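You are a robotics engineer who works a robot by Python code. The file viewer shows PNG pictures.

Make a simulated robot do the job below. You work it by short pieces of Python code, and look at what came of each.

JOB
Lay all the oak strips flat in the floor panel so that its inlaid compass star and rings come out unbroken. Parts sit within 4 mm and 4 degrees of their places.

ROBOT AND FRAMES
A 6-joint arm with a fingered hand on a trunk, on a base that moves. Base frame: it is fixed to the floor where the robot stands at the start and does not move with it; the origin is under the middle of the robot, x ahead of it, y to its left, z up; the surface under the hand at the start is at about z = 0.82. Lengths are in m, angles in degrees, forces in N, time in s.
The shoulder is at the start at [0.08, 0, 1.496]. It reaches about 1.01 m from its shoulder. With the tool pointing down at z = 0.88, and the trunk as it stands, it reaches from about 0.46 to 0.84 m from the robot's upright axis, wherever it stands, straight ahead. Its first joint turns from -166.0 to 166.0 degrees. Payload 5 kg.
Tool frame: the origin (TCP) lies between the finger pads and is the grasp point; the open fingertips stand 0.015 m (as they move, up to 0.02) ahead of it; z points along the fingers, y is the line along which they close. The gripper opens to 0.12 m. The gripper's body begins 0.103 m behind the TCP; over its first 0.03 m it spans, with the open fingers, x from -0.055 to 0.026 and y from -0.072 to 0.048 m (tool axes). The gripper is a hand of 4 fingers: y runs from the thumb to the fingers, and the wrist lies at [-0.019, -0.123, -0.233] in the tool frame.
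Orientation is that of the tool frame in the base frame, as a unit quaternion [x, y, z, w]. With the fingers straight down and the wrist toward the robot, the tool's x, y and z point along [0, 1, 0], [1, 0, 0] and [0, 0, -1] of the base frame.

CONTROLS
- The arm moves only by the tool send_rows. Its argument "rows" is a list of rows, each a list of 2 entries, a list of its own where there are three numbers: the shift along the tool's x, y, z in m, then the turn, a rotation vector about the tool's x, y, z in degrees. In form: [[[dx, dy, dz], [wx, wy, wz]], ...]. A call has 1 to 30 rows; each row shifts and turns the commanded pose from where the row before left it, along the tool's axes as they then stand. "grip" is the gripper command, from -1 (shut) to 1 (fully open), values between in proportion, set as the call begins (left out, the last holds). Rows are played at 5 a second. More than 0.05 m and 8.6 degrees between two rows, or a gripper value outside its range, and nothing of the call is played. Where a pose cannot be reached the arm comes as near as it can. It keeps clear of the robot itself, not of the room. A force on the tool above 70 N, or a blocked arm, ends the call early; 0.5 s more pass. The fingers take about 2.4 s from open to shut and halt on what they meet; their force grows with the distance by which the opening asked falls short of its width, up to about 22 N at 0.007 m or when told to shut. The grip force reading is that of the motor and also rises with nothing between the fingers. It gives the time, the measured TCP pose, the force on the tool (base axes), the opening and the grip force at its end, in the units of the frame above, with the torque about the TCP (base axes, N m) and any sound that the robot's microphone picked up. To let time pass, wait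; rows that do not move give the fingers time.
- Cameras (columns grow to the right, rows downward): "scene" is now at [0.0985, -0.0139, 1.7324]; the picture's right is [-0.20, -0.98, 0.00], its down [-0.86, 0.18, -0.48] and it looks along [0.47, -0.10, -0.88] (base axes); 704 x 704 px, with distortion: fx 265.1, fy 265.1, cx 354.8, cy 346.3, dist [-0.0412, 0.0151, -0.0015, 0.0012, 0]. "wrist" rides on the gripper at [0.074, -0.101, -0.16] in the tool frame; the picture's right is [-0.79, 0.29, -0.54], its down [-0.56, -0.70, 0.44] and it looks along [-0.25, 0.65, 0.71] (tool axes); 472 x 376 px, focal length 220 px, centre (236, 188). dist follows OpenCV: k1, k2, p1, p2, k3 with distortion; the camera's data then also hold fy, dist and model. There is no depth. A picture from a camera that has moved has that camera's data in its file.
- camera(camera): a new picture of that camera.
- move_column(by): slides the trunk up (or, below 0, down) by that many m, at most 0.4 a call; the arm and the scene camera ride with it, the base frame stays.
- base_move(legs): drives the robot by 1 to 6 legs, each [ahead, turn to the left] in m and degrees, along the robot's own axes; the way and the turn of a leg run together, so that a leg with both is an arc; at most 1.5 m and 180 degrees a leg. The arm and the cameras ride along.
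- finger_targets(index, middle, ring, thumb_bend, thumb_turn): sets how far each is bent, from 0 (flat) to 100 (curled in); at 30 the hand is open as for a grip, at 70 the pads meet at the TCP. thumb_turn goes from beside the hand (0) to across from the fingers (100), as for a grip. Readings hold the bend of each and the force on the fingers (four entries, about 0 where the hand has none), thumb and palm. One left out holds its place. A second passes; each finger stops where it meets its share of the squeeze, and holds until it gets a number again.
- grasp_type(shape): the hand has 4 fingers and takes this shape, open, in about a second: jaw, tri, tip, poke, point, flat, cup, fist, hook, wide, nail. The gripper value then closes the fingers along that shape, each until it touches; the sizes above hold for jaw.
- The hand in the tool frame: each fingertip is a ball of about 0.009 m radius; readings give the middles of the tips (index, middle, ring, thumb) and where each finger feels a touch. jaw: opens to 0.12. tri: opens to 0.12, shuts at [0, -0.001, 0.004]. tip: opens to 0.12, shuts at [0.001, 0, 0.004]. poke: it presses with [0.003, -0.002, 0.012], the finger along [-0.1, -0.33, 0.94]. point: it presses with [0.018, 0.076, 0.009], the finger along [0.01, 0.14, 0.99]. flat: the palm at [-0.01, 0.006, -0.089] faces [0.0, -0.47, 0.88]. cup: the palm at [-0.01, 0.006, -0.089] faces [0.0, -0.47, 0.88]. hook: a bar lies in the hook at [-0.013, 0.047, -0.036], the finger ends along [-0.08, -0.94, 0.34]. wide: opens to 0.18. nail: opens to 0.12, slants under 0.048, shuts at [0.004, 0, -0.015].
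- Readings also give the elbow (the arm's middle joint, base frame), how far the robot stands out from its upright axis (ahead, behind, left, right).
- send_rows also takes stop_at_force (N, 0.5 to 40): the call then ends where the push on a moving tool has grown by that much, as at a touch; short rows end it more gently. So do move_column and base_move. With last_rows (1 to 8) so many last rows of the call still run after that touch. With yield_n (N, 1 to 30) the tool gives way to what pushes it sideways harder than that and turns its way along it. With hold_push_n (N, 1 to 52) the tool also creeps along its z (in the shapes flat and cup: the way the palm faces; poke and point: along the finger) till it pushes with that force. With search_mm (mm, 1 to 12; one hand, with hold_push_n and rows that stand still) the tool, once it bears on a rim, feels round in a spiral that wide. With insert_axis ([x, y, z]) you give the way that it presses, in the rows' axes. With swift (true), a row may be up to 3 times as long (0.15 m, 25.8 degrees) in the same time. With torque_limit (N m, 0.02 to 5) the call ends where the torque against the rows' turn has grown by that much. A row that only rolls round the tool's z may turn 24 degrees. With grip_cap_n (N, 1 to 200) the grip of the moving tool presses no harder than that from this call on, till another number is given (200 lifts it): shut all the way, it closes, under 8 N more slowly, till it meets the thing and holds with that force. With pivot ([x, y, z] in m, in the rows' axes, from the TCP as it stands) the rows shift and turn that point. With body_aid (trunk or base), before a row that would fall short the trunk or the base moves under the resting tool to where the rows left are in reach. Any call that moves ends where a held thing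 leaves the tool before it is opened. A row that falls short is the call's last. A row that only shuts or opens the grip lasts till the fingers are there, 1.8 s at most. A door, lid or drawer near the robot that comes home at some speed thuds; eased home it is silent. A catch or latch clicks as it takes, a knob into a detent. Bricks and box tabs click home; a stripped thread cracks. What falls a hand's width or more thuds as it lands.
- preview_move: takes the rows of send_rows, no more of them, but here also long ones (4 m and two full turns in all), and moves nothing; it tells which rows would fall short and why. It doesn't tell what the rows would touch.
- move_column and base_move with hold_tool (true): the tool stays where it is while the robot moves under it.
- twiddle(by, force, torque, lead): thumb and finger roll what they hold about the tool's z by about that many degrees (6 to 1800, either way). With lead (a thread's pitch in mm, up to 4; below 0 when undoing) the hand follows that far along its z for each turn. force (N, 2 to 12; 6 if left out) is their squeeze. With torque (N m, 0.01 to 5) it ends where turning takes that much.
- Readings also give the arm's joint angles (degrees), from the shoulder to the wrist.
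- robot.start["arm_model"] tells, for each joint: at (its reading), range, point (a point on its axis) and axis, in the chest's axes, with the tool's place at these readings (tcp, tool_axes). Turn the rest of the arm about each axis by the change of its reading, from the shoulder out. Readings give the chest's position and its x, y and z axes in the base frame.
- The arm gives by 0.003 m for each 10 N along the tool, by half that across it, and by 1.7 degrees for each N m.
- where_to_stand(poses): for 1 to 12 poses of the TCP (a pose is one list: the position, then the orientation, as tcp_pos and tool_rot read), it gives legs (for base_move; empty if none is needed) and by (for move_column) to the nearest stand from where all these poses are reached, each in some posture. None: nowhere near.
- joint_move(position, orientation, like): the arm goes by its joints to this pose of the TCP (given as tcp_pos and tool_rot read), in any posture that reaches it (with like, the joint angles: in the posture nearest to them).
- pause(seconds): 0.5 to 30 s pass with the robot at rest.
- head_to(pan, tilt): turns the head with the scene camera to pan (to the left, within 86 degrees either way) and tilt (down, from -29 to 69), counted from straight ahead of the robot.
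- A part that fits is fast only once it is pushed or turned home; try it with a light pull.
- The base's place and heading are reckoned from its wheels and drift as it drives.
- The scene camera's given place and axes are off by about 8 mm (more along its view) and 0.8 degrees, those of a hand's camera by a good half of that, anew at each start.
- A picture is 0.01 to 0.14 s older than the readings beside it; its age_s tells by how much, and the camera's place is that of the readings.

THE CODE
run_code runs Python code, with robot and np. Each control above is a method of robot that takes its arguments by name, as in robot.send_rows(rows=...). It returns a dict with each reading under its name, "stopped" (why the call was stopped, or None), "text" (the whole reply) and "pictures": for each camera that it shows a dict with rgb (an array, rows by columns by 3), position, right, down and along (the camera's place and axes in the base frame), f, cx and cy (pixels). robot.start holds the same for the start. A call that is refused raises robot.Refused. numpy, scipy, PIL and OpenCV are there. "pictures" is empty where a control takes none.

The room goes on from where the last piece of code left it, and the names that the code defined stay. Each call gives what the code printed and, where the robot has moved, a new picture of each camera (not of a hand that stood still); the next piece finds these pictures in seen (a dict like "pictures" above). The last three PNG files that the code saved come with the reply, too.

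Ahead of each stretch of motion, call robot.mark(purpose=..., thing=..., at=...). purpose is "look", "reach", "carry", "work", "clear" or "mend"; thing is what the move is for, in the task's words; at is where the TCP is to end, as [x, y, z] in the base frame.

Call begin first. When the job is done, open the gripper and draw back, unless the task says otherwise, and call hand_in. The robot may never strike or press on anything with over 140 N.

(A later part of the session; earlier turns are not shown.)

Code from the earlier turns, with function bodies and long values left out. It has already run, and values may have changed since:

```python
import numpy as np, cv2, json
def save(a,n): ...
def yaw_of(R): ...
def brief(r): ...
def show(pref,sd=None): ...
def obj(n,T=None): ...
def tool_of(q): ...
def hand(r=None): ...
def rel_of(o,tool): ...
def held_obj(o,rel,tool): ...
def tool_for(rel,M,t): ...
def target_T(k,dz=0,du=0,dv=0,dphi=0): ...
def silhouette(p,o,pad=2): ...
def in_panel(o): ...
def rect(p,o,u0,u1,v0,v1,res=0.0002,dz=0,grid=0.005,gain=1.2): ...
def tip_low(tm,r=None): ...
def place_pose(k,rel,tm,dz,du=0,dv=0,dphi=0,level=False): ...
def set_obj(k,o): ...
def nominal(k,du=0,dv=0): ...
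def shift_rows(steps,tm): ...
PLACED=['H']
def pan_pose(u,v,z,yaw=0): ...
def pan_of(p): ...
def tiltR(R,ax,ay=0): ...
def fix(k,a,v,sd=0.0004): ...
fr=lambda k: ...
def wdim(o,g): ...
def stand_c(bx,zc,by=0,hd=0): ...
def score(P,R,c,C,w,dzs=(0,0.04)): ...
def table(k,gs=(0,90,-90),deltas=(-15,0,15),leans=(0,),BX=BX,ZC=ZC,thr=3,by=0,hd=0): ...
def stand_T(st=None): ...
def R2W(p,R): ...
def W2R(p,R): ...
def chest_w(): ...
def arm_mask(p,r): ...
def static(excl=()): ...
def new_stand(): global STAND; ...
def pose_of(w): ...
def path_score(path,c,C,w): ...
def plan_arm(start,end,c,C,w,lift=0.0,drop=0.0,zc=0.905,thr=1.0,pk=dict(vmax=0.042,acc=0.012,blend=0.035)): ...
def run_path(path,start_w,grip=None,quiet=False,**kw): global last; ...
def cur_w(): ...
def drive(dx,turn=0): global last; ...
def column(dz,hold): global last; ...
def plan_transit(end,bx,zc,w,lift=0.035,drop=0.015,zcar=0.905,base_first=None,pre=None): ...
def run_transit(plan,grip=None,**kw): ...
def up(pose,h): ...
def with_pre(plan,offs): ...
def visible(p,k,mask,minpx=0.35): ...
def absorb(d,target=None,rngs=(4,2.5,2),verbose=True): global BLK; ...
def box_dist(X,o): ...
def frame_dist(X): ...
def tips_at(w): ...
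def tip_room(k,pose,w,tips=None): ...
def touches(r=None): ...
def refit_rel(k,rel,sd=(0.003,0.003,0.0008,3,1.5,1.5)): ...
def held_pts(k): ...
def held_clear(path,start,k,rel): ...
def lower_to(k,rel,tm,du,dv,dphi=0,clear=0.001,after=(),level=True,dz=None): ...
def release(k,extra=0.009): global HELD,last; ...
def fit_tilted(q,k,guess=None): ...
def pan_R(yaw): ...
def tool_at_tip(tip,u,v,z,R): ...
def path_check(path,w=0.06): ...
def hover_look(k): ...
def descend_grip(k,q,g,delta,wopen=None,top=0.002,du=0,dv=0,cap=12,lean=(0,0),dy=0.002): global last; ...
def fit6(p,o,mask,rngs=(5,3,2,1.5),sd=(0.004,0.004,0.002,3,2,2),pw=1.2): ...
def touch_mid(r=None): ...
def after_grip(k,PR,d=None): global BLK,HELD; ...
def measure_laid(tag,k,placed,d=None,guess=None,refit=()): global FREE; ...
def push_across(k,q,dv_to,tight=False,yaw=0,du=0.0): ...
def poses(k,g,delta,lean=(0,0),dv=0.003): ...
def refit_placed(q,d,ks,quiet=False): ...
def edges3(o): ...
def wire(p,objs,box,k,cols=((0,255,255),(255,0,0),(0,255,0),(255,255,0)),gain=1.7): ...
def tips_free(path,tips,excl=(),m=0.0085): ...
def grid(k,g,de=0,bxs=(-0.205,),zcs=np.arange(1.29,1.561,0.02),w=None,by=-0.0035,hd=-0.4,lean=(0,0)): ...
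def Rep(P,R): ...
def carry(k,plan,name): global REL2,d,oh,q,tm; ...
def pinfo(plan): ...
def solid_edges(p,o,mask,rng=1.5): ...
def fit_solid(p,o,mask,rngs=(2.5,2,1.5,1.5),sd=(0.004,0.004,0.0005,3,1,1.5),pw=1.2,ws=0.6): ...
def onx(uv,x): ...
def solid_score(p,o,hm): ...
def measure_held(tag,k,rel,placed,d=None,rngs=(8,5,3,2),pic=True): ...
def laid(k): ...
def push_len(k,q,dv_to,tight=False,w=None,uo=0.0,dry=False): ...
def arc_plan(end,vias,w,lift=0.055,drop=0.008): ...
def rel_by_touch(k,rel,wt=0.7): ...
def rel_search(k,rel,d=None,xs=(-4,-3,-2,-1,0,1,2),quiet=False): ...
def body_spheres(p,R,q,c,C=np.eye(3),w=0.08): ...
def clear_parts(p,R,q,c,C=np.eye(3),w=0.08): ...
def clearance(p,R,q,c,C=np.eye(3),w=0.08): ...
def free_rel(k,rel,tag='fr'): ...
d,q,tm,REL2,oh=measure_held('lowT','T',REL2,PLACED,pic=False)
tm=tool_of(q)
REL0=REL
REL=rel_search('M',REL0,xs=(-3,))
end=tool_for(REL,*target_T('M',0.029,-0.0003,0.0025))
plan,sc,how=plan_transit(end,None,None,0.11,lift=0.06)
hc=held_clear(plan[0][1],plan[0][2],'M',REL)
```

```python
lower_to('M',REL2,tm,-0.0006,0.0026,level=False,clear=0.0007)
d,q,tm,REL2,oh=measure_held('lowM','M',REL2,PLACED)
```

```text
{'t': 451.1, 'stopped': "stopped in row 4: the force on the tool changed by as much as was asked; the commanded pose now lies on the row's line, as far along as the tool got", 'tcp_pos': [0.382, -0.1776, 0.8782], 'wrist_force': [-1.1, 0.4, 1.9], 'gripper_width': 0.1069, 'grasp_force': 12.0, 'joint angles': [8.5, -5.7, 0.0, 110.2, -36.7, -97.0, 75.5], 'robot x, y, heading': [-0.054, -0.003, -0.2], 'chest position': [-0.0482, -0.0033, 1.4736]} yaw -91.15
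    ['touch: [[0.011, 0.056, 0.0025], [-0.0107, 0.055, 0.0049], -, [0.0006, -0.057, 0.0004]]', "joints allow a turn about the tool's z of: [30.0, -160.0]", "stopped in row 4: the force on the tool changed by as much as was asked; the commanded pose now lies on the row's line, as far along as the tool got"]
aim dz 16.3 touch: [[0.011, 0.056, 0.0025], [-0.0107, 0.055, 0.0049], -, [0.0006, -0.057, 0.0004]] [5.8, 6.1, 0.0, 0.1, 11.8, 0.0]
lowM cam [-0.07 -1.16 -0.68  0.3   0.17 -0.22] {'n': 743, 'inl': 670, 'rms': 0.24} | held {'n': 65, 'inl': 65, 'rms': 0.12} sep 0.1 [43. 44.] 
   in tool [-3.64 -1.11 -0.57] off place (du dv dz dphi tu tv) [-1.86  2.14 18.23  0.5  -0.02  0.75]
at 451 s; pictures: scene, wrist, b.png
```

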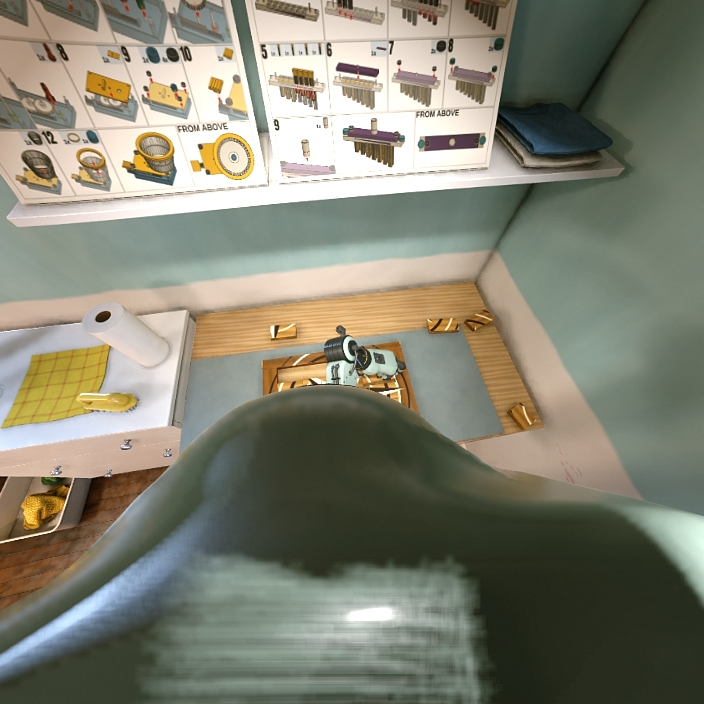

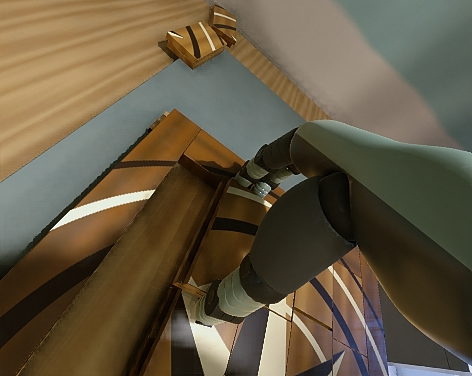

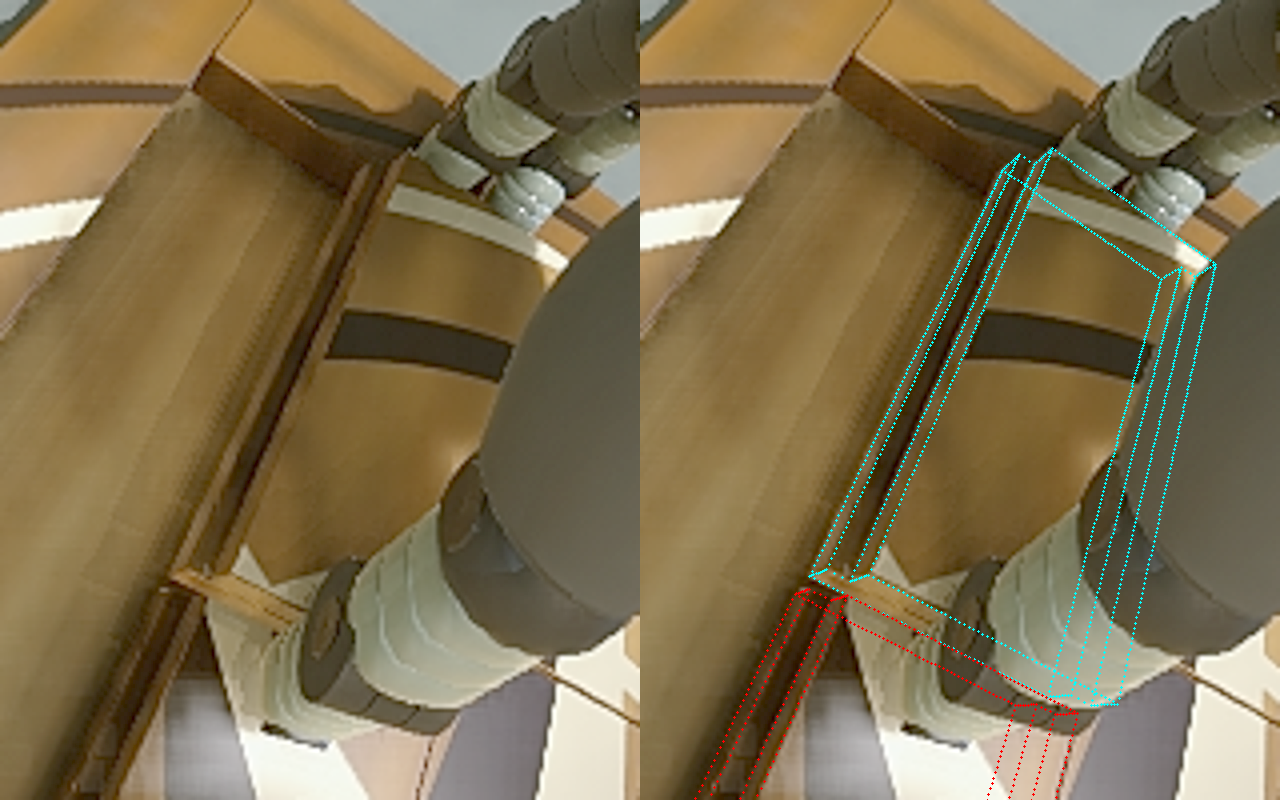

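```python
rows=shift_rows([(0.0006,0.0002,0.0006),(0.0008,0.0002,0),(0,0,-0.0012),(0,0,-0.0014),(0,0,-0.0008)],tm)
last=robot.send_rows(rows=rows,stop_at_force=3.5); brief(last); print(touches(),last['finger forces'])
d,q,tm,REL2,oh=measure_held('lowM','M',REL2,PLACED)
```

```text
{'t': 452.3, 'stopped': None, 'tcp_pos': [0.3811, -0.1794, 0.8768], 'wrist_force': [-0.1, 0.2, -1.2], 'gripper_width': 0.1074, 'grasp_force': 11.9, 'joint angles': [8.6, -5.8, 0.0, 109.9, -36.8, -96.5, 75.6], 'robot x, y, heading': [-0.054, -0.003, -0.2], 'chest position': [-0.0478, -0.0034, 1.4736]} yaw -91.26
    ['touch: [[0.0115, 0.0545, 0.003], [-0.0105, 0.0549, 0.0051], -, [-0.0002, -0.0575, 0.0008]]', "joints allow a turn about the tool's z of: [30.0, -160.0]"]
touch: [[0.0115, 0.0545, 0.003], [-0.0105, 0.0549, 0.0051], -, [-0.0002, -0.0575, 0.0008]] [5.9, 6.0, 0.0, 0.0, 11.8, 0.0]
lowM cam [-1.32 -1.26 -0.6   0.24  0.06 -0.34] {'n': 752, 'inl': 683, 'rms': 0.23} | held {'n': 70, 'inl': 70, 'rms': 0.19} sep 3.3 [45. 48.] 
   in tool [-0.07 -2.6  -0.51] off place (du dv dz dphi tu tv) [-1.54  5.31 16.31  0.78 -0.32 -0.16]
at 452 s; pictures: scene, wrist, b.png
```

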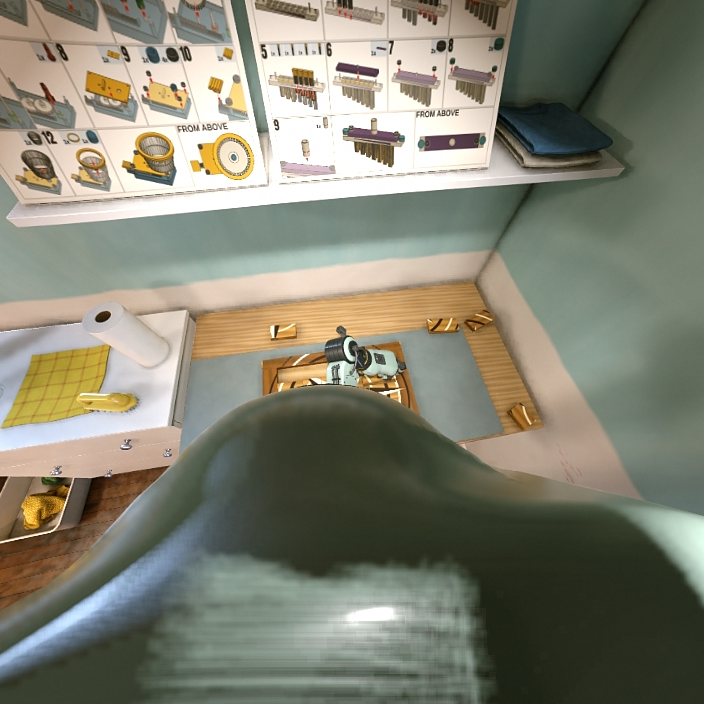

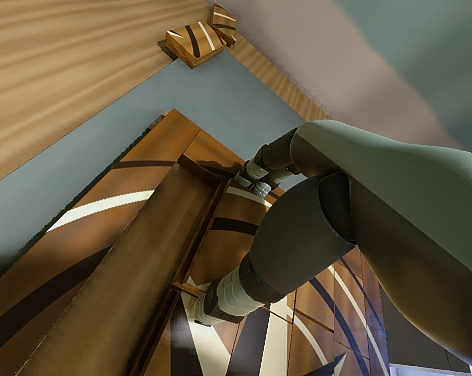

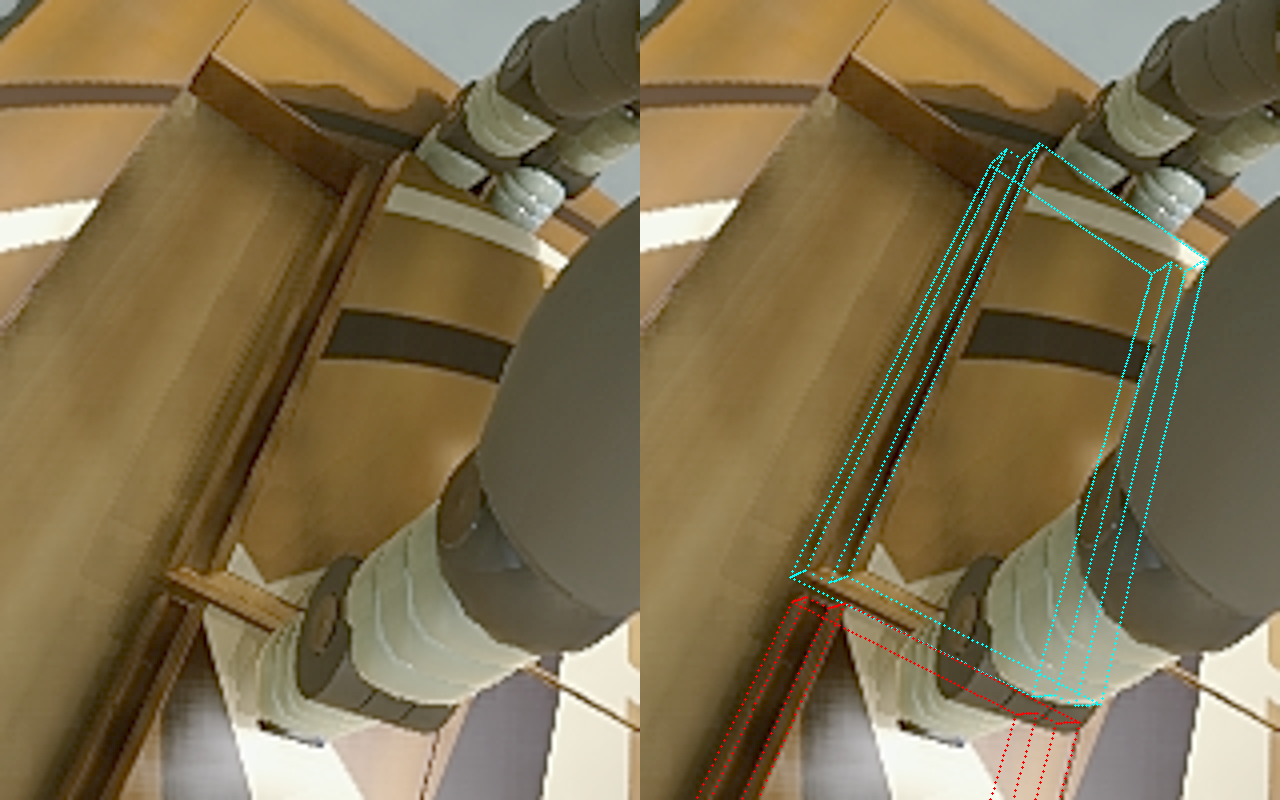

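```python
REL2=rel_search('M',REL,d=d,xs=(0,))
oh=held_obj(obj('M'),REL2,tm); print(in_panel(oh))
tips=np.array(last['fingertips'])[[0,1,3]]; print((np.array([pan_of(tm[0]+tm[1]@t) for t in tips])*1e3).round(1))
```

```text
0 {'n': 60, 'inl': 59, 'rms': 0.13} 23 [-3.19 -1.26 -0.54] -1.1
[-0.19  2.19 16.33  0.16 -0.18  0.25]
[[205.2  74.4  10.5]
 [206.3  51.4  10.8]
 [ 80.9  62.1  13. ]]
at 452 s; pictures: b.png
```

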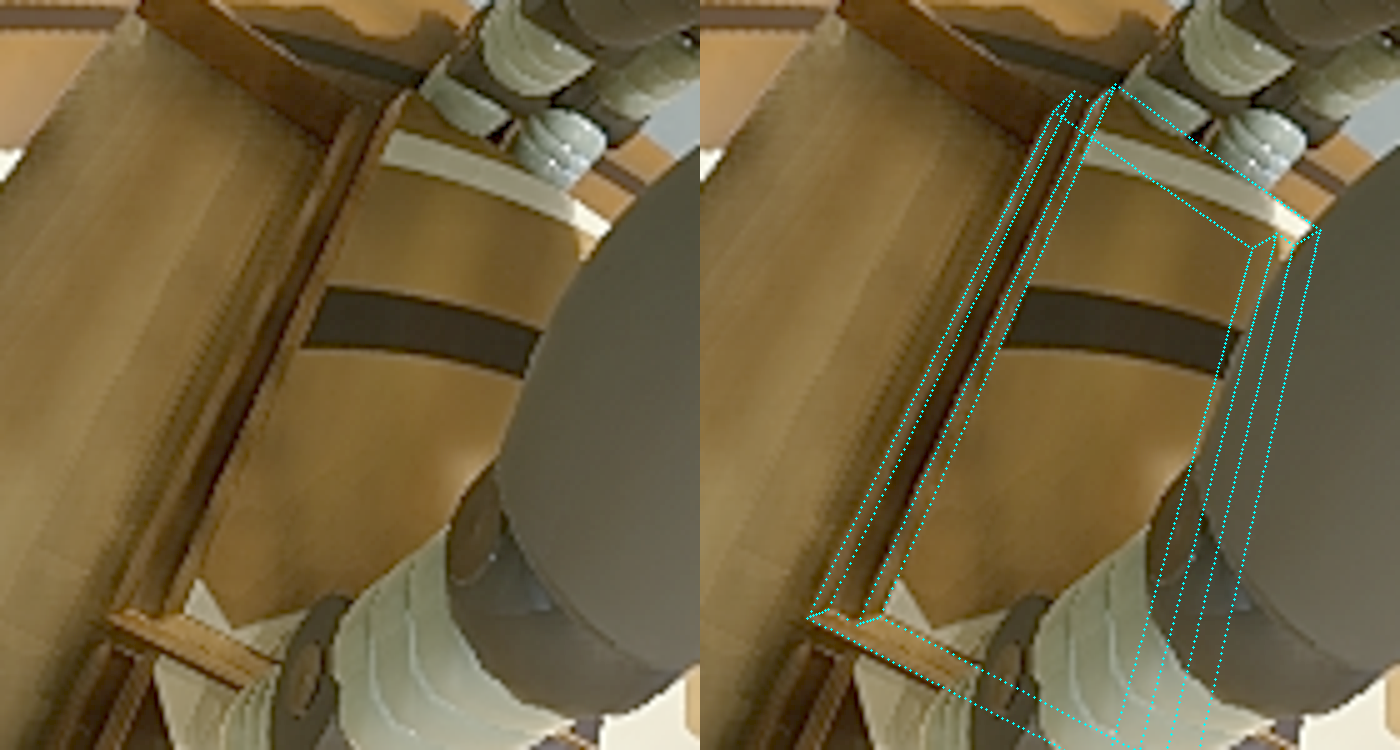

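```python
q=release('M')
```

```text
w 0.1185 F 0.0 [0.0, 0.0, 0.0, 0.0, 0.0, 0.1] tips [[0.0111, 0.0691, 0.0044], [-0.0125, 0.069, 0.005], [-0.0332, -0.0081, -0.0655], [-0.0005, -0.0705, 0.0026]] force [-0.3, 0.6, -0.2]
no touch
laidM151 M flat [ 0.27  1.77 -0.25] {'n': 115, 'inl': 107, 'rms': 0.17} | free [ 0.37  1.82 -0.12 -0.17 -0.2   0.68] {'n': 117, 'inl': 115, 'rms': 0.12}
   cam [-1.35 -1.2  -0.63  0.22  0.05 -0.35] {'n': 751, 'inl': 680, 'rms': 0.23}
at 454 s; pictures: scene, wrist, a.png
```

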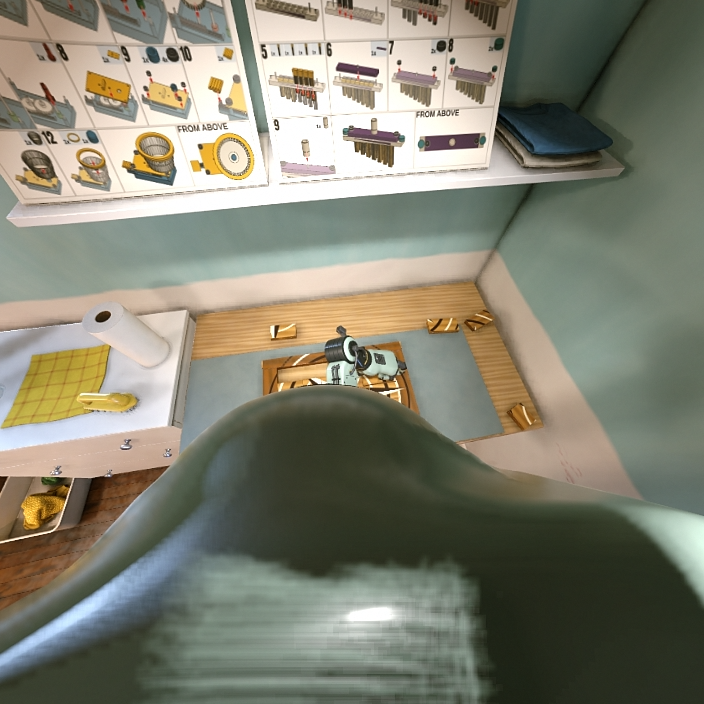

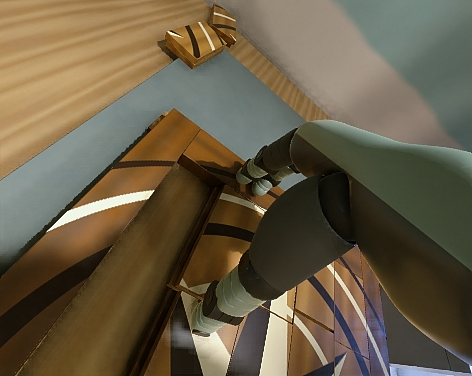

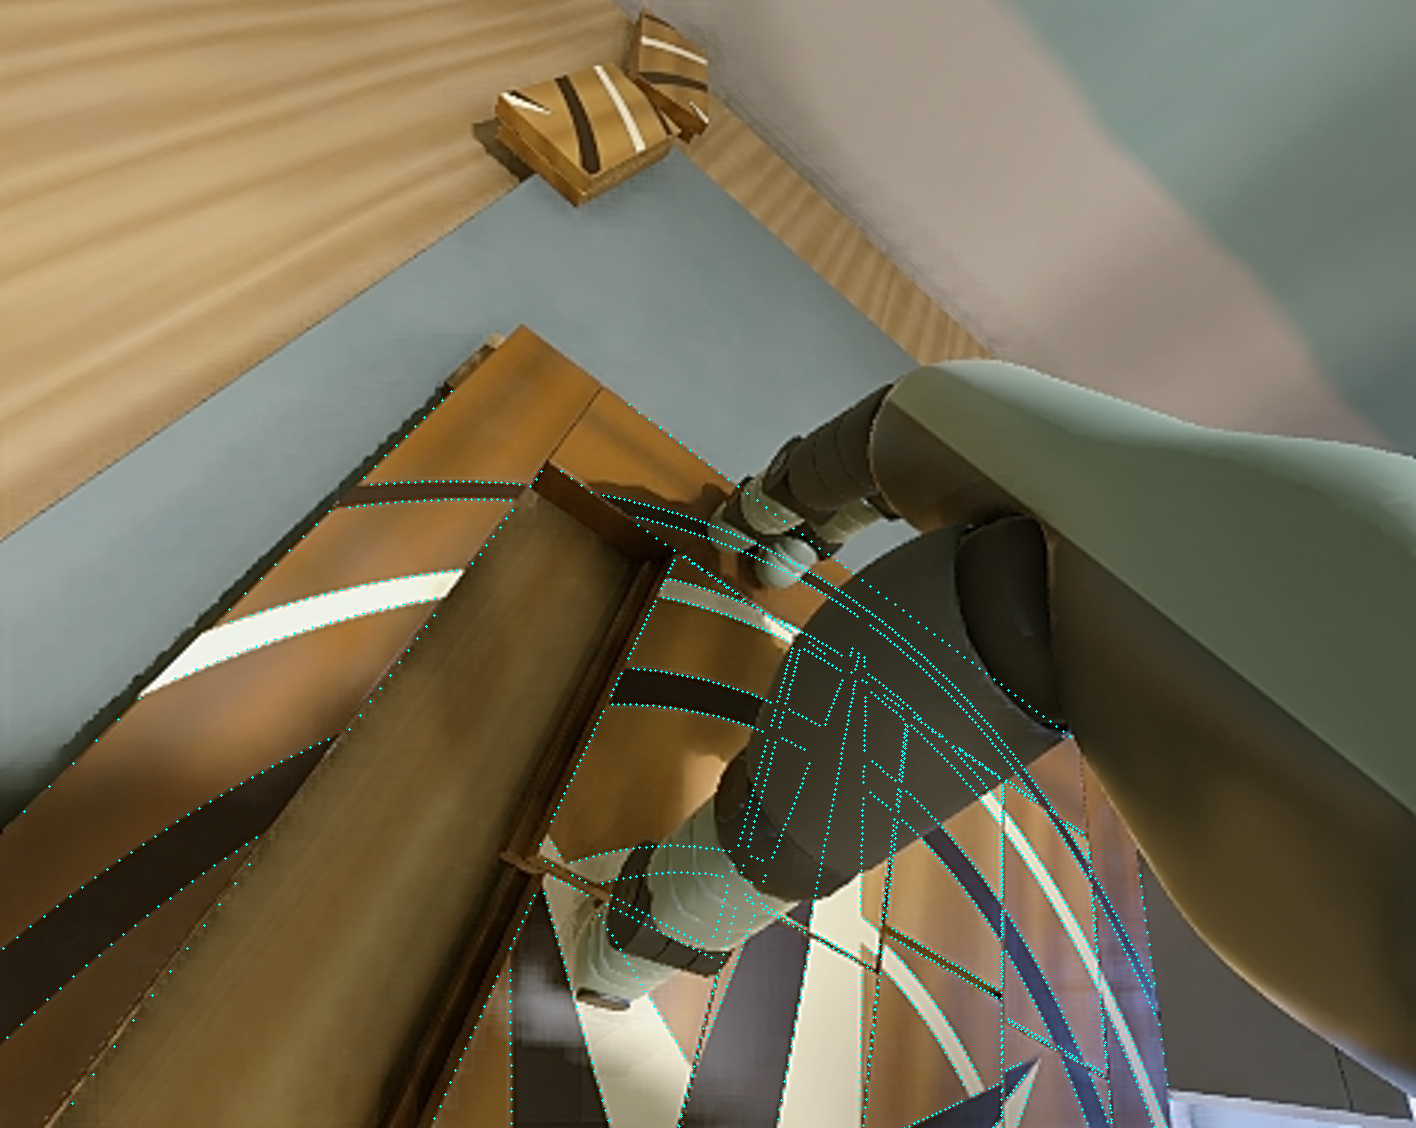

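```python
push_len('M',q,-0.0021,tight=True,dry=True)
```

```text
tips free [5.2 6.2 6.1 6.  6.  9.4 5.4 4.5] [9.] arm 11.8
at 454 s; pictures: none, as the robot has not moved
```

```python
q=push_len('M',q,-0.0021,tight=True)
```

```text
tips free [5.2 6.2 6.1 6.  6.  9.4 5.4 4.5] [9.] arm 11.8
w 0.1187 F 0.2 [0.0, 0.0, 0.0, 0.0, 0.0, 0.0] tips [[0.0111, 0.0691, 0.0044], [-0.0125, 0.069, 0.005], [-0.0332, -0.0081, -0.0655], [-0.0005, -0.0705, 0.0026]] force [-0.8, -0.7, -0.7]
befM M flat [0.31 2.37 0.62] {'n': 11, 'inl': 11, 'rms': 0.18} | free [0.31 2.37 0.   0.62 0.   0.  ] {'n': 11, 'rms': 9, 'inl': 0}
   cam [-0.79 -1.15 -1.52  0.01  0.25 -0.26] {'n': 620, 'inl': 542, 'rms': 0.34}
{'t': 456.9, 'stopped': None, 'tcp_pos': [0.424, -0.1104, 0.8679], 'wrist_force': [0.8, 0.1, 1.3], 'gripper_width': 0.1188, 'grasp_force': 0.1, 'joint angles': [-3.2, -0.6, 0.0, 102.8, -38.3, -102.0, 86.0], 'robot x, y, heading': [-0.054, -0.003, -0.2], 'chest position': [-0.048, -0.0033, 1.4736]} yaw -91.38
    ['touch: [-, [-0.0193, 0.0689, 0.0084], -, -]', "joints allow a turn about the tool's z of: [20.0, -180.0]"]
touch: [-, [-0.0193, 0.0689, 0.0084], -, -] [0.0, 0.4, 0.0, 0.0, 0.0, 0.1]
pushM M flat [ 0.09 -0.49  0.31] {'n': 28, 'inl': 28, 'rms': 0.1} | free [ 0.05 -0.41 -0.06  0.27  0.15  0.29] {'n': 27, 'inl': 27, 'rms': 0.09}
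   cam [-0.9  -1.16 -1.06  0.11  0.19 -0.22] {'n': 665, 'inl': 562, 'rms': 0.29}
tip [143.6  91.8   2.2] -> edge offset -0.4
at 457 s; pictures: scene, wrist, a.png
```

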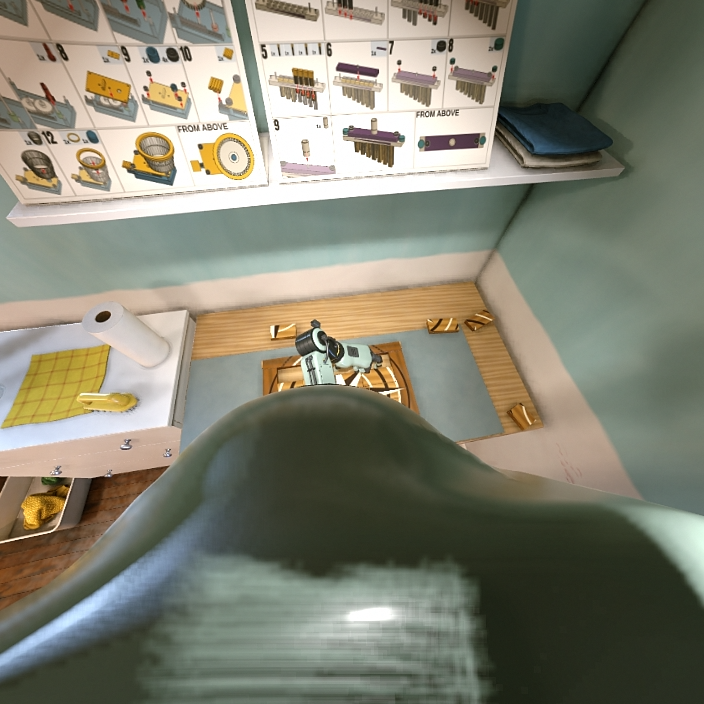

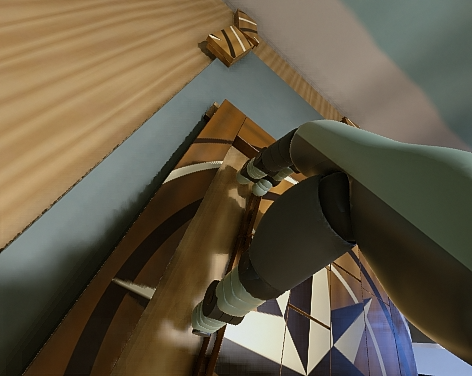

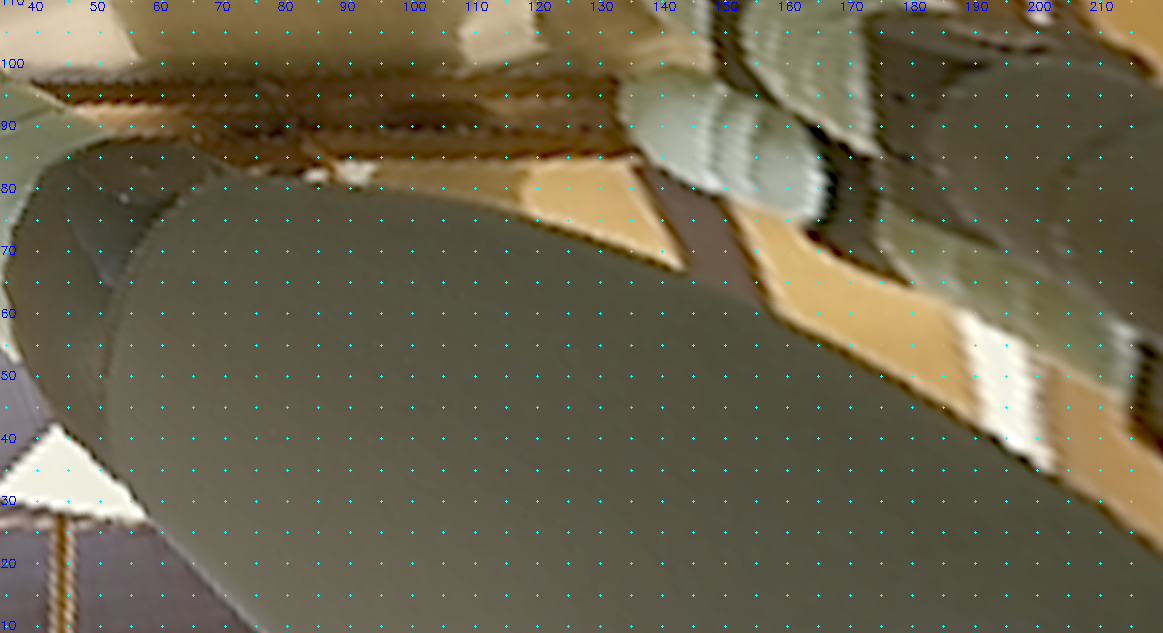

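```python
tm=tool_of(q)
last=robot.send_rows(rows=shift_rows([(0,-0.0014,-0.0006),(0,-0.0014,-0.0003)],tm),stop_at_force=4); brief(last); print(touches(),last['finger forces'])
d,q,out=measure_laid('pushM2','M',PLACED,guess=nominal('M',0.0001,-0.002)); t2=tool_of(q)
tp=pan_of(t2[0]+t2[1]@np.array(last['fingertips'])[1]); print((tp*1e3).round(1),'edge offset %.1f'%((tp[1]-0.007-obj('M')['v1'])*1e3))
save(rect(q,obj('PAN'),0.03,0.22,0.0,0.115,res=0.00016,grid=0.005,gain=1.8),'a.png')
```

```text
{'t': 457.6, 'stopped': None, 'tcp_pos': [0.4213, -0.111, 0.8673], 'wrist_force': [1.6, -0.3, 1.4], 'gripper_width': 0.1187, 'grasp_force': 0.1, 'joint angles': [-3.1, -1.0, 0.0, 103.1, -38.3, -101.9, 85.9], 'robot x, y, heading': [-0.054, -0.003, -0.2], 'chest position': [-0.0477, -0.0033, 1.4736]} yaw -91.26
    ['touch: [-, [-0.0187, 0.0682, 0.0084], -, -]', "joints allow a turn about the tool's z of: [20.0, -180.0]"]
touch: [-, [-0.0187, 0.0682, 0.0084], -, -] [0.0, 1.1, 0.0, 0.1, 0.1, 0.0]
pushM2 M flat [ 0.43 -2.06  0.02] {'n': 27, 'inl': 27, 'rms': 0.11} | free [ 0.41 -2.05 -0.03 -0.02  0.07  0.1 ] {'n': 27, 'inl': 27, 'rms': 0.11}
   cam [-0.44 -1.46 -2.1   0.05  0.11 -0.16] {'n': 695, 'inl': 619, 'rms': 0.27}
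[144.6  89.5   1.6] edge offset -2.6
at 458 s; pictures: scene, wrist, a.png
```

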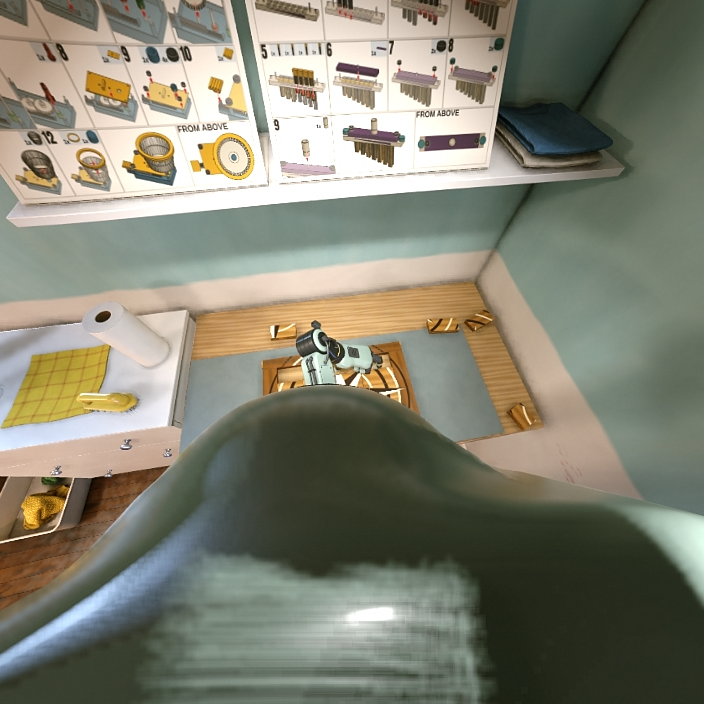

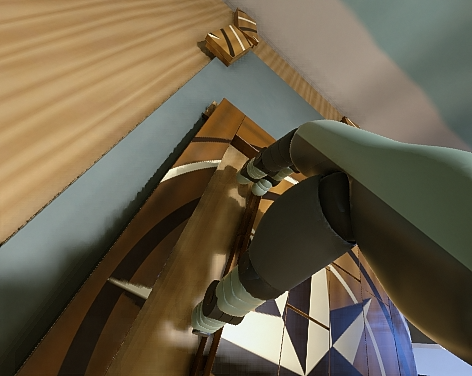

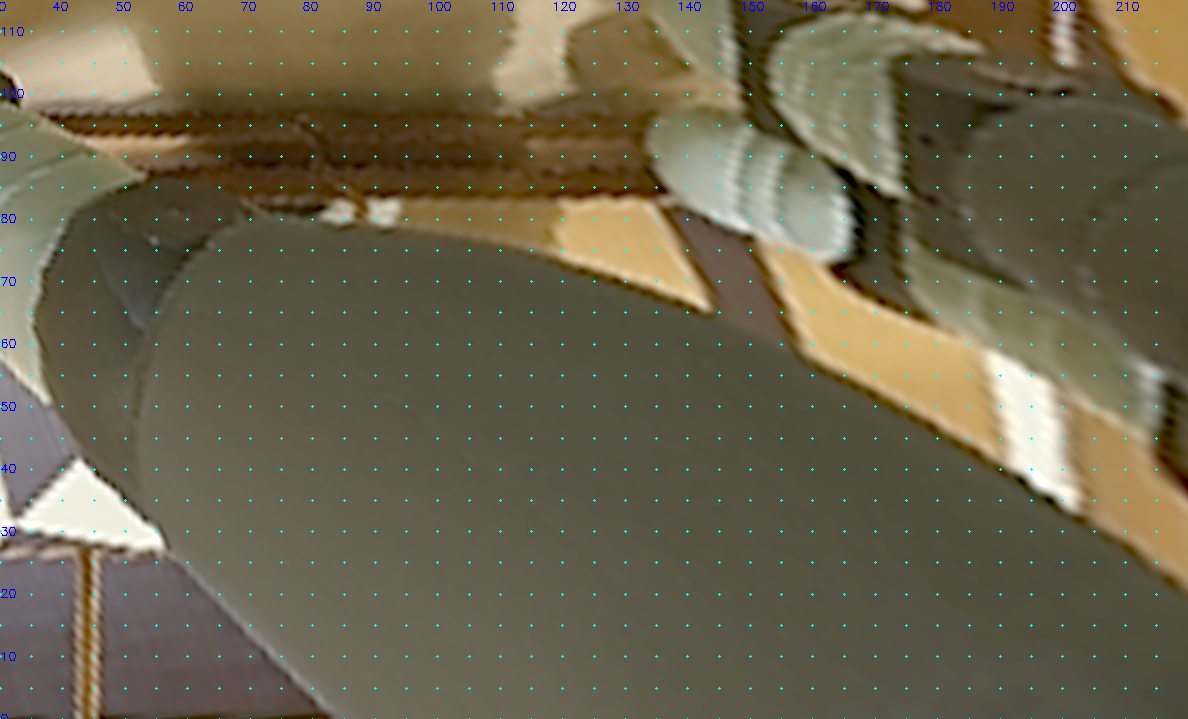

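```python
set_obj('M',out['M']); set_obj('I',nominal('I',0.0006,-0.0015))
pick,place=poses('O',90,0)
plan,sc,how=plan_transit(up(pick,0.035),None,None,0.13,lift=0.04)
print(sc,how,pinfo(plan))
pl=with_pre(plan,[(0.003,0,0.001)])
tips=np.array(last['fingertips'])[[0,1,3]]
print(tips_free(pl[0][1],tips))
print([ (p.round(3).tolist(),round(yaw_of(R))) for p,R in pl[0][1]])
```

```text
9.956989578594275 (0, 0, 0.5) [('arm', 14)]
[  1.2   4.4  20.   35.6  32.6  32.3  33.5  33.2  32.9  35.1  56.9  91.1 117.5 128.  126.8]
[([0.425, -0.107, 0.868], -91), ([0.425, -0.107, 0.874], -91), ([0.425, -0.107, 0.893], -91), ([0.432, -0.131, 0.907], -91), ([0.444, -0.169, 0.907], -92), ([0.456, -0.207, 0.906], -92), ([0.469, -0.245, 0.906], -93), ([0.481, -0.284, 0.906], -94), ([0.494, -0.322, 0.906], -94), ([0.507, -0.36, 0.905], -95), ([0.52, -0.399, 0.905], -95), ([0.532, -0.437, 0.905], -96), ([0.541, -0.464, 0.903], -96), ([0.546, -0.477, 0.895], -96), ([0.546, -0.477, 0.889], -96)]
at 458 s; pictures: none, as the robot has not moved
```

```python
robot.mark(purpose='reach',thing='oak strip for the left end of the far row',at=Rep(*pick))
run_transit(pl)
q=hover_look('O'); show(('P',))
```

```text
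{'t': 460.9, 'stopped': None, 'tcp_pos': [0.5401, -0.4823, 0.8864], 'wrist_force': [0.1, -0.7, 1.1], 'gripper_width': 0.1188, 'grasp_force': 0.1, 'joint angles': [34.7, 37.6, 0.0, 49.5, -34.3, -71.5, 68.4], 'robot x, y, heading': [-0.054, -0.003, -0.2], 'chest position': [-0.047, -0.0041, 1.4746]} yaw -96.88
    ["joints allow a turn about the tool's z of: [20.0, -110.0]"]
cam [-1.3  1.4 -0.1] {'O': (265, 0.16, [0.0, 0.0, -0.0]), 'P': (246, 0.17, [0.0, 0.0, -0.0])}
('O',) x=0.5434 y=-0.4798 phi=173.5328 u0=-0.1996 u1=-0.0825 v0=0.0861 v1=0.1423 dz=0.0005 tu=0.3608 tv=0.0051
('P',) x=0.5524 y=-0.6433 phi=19.5579 u0=0.0883 u1=0.1994 v0=0.0861 v1=0.1423 dz=-0.0001 tu=-0.5971 tv=0.1280
at 461 s; pictures: scene, wrist, a.png
```

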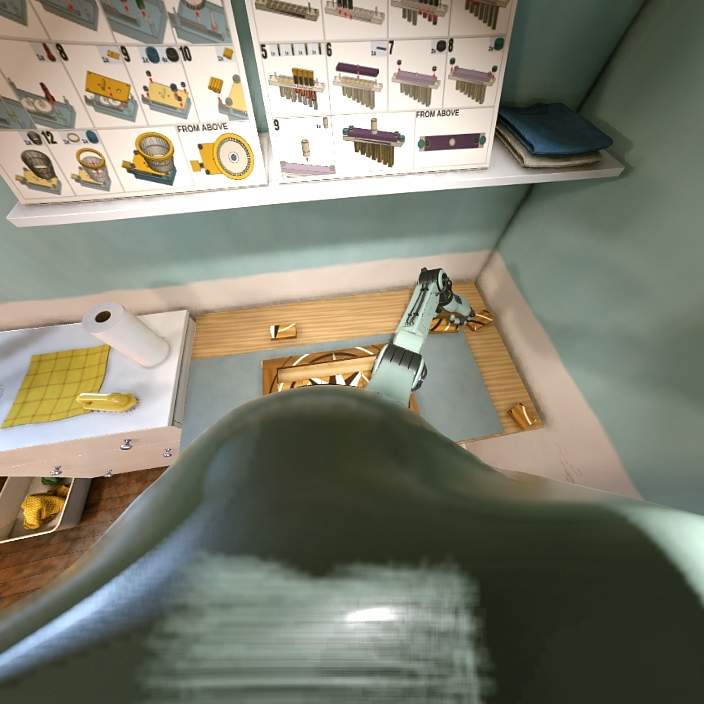

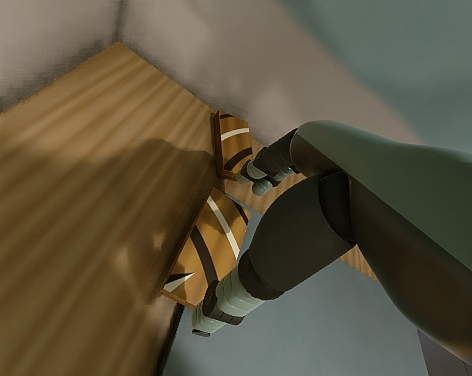

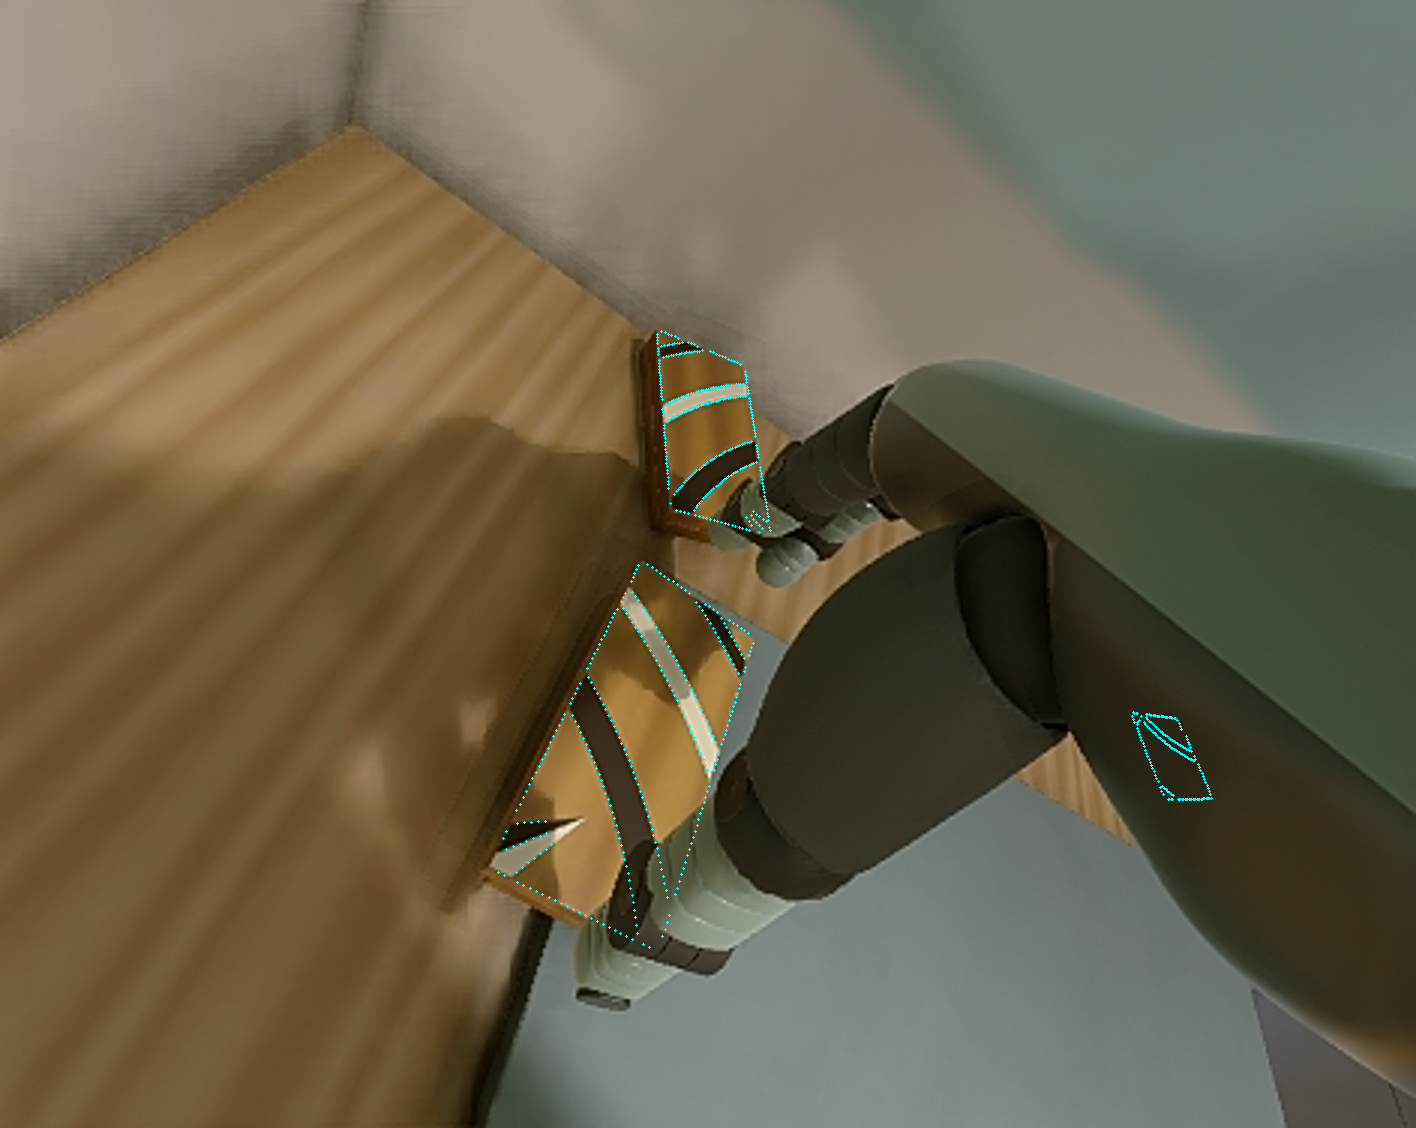

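```python
last=robot.finger_targets(index=26,middle=26,thumb_bend=26); hand()
```

```text
w 0.1332 F 0.0 [0.0, 0.1, 0.0, 0.0, 0.0, 0.0] tips [[0.0094, 0.0748, 0.0024], [-0.0145, 0.0772, 0.0043], [-0.0332, -0.0081, -0.0655], [0.0004, -0.0734, 0.0015]] force [-0.7, 0.5, 0.2]
at 462 s; pictures: scene, wrist
```

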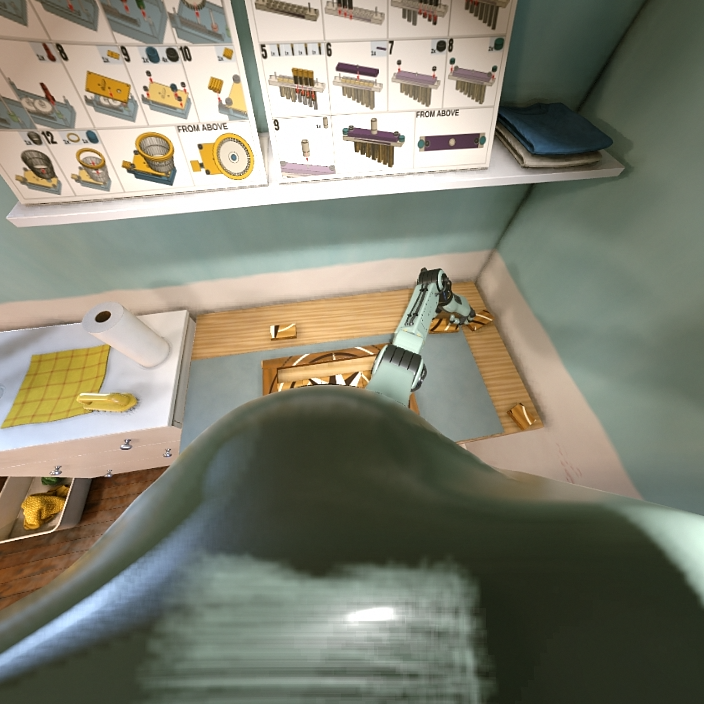

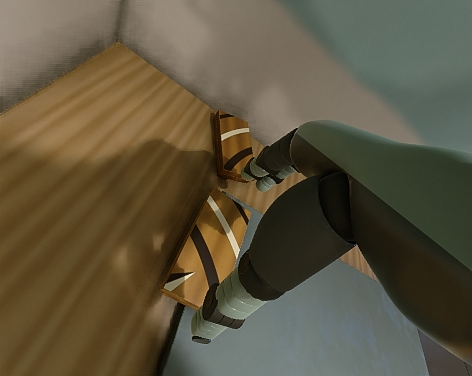

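```python
PR=descend_grip('O',q,90,0,None,top=0.0006,dv=0.001,dy=0.0)
REL=after_grip('O',PR); REL0=REL
REL=rel_search('O',REL,xs=(-2,-1,0,1,2))
```

```text
w 0.1109 F 12.1 [5.8, 4.3, 0.0, 0.0, 9.5, 0.0] tips [[0.0114, 0.0628, 0.0057], [-0.0104, 0.0626, 0.0041], [-0.0332, -0.0087, -0.0694], [-0.0005, -0.0698, 0.0027]] force [-0.8, -0.1, 1.1]
touch: [[0.0112, 0.0565, 0.0046], [-0.011, 0.0561, 0.0053], -, [0.0007, -0.0606, 0.005]]
arm error [ 2.1 -1.1  3. ] {'n': 251, 'inl': 247, 'rms': 0.17} | strip moved [ 3.5 -0.6 -0. ] 0.8 [ 0.7 -0.1] {'n': 152, 'inl': 148, 'rms': 0.22} in tool [ 2.33 -0.66  3.64]
-2 {'n': 141, 'inl': 123, 'rms': 0.16} 34 [ 0.26 -2.1   3.73] 175.0
-1 {'n': 154, 'inl': 136, 'rms': 0.19} 4 [ 1.77 -1.24  3.51] 174.4
0 {'n': 155, 'inl': 148, 'rms': 0.21} 7 [ 2.22 -1.07  3.36] 174.3
1 {'n': 153, 'inl': 148, 'rms': 0.22} 9 [ 2.53 -0.99  3.21] 174.5
2 {'n': 149, 'inl': 140, 'rms': 0.22} 8 [ 2.84 -0.86  3.09] 174.9
at 465 s; pictures: scene, wrist, a.png, b.png
```

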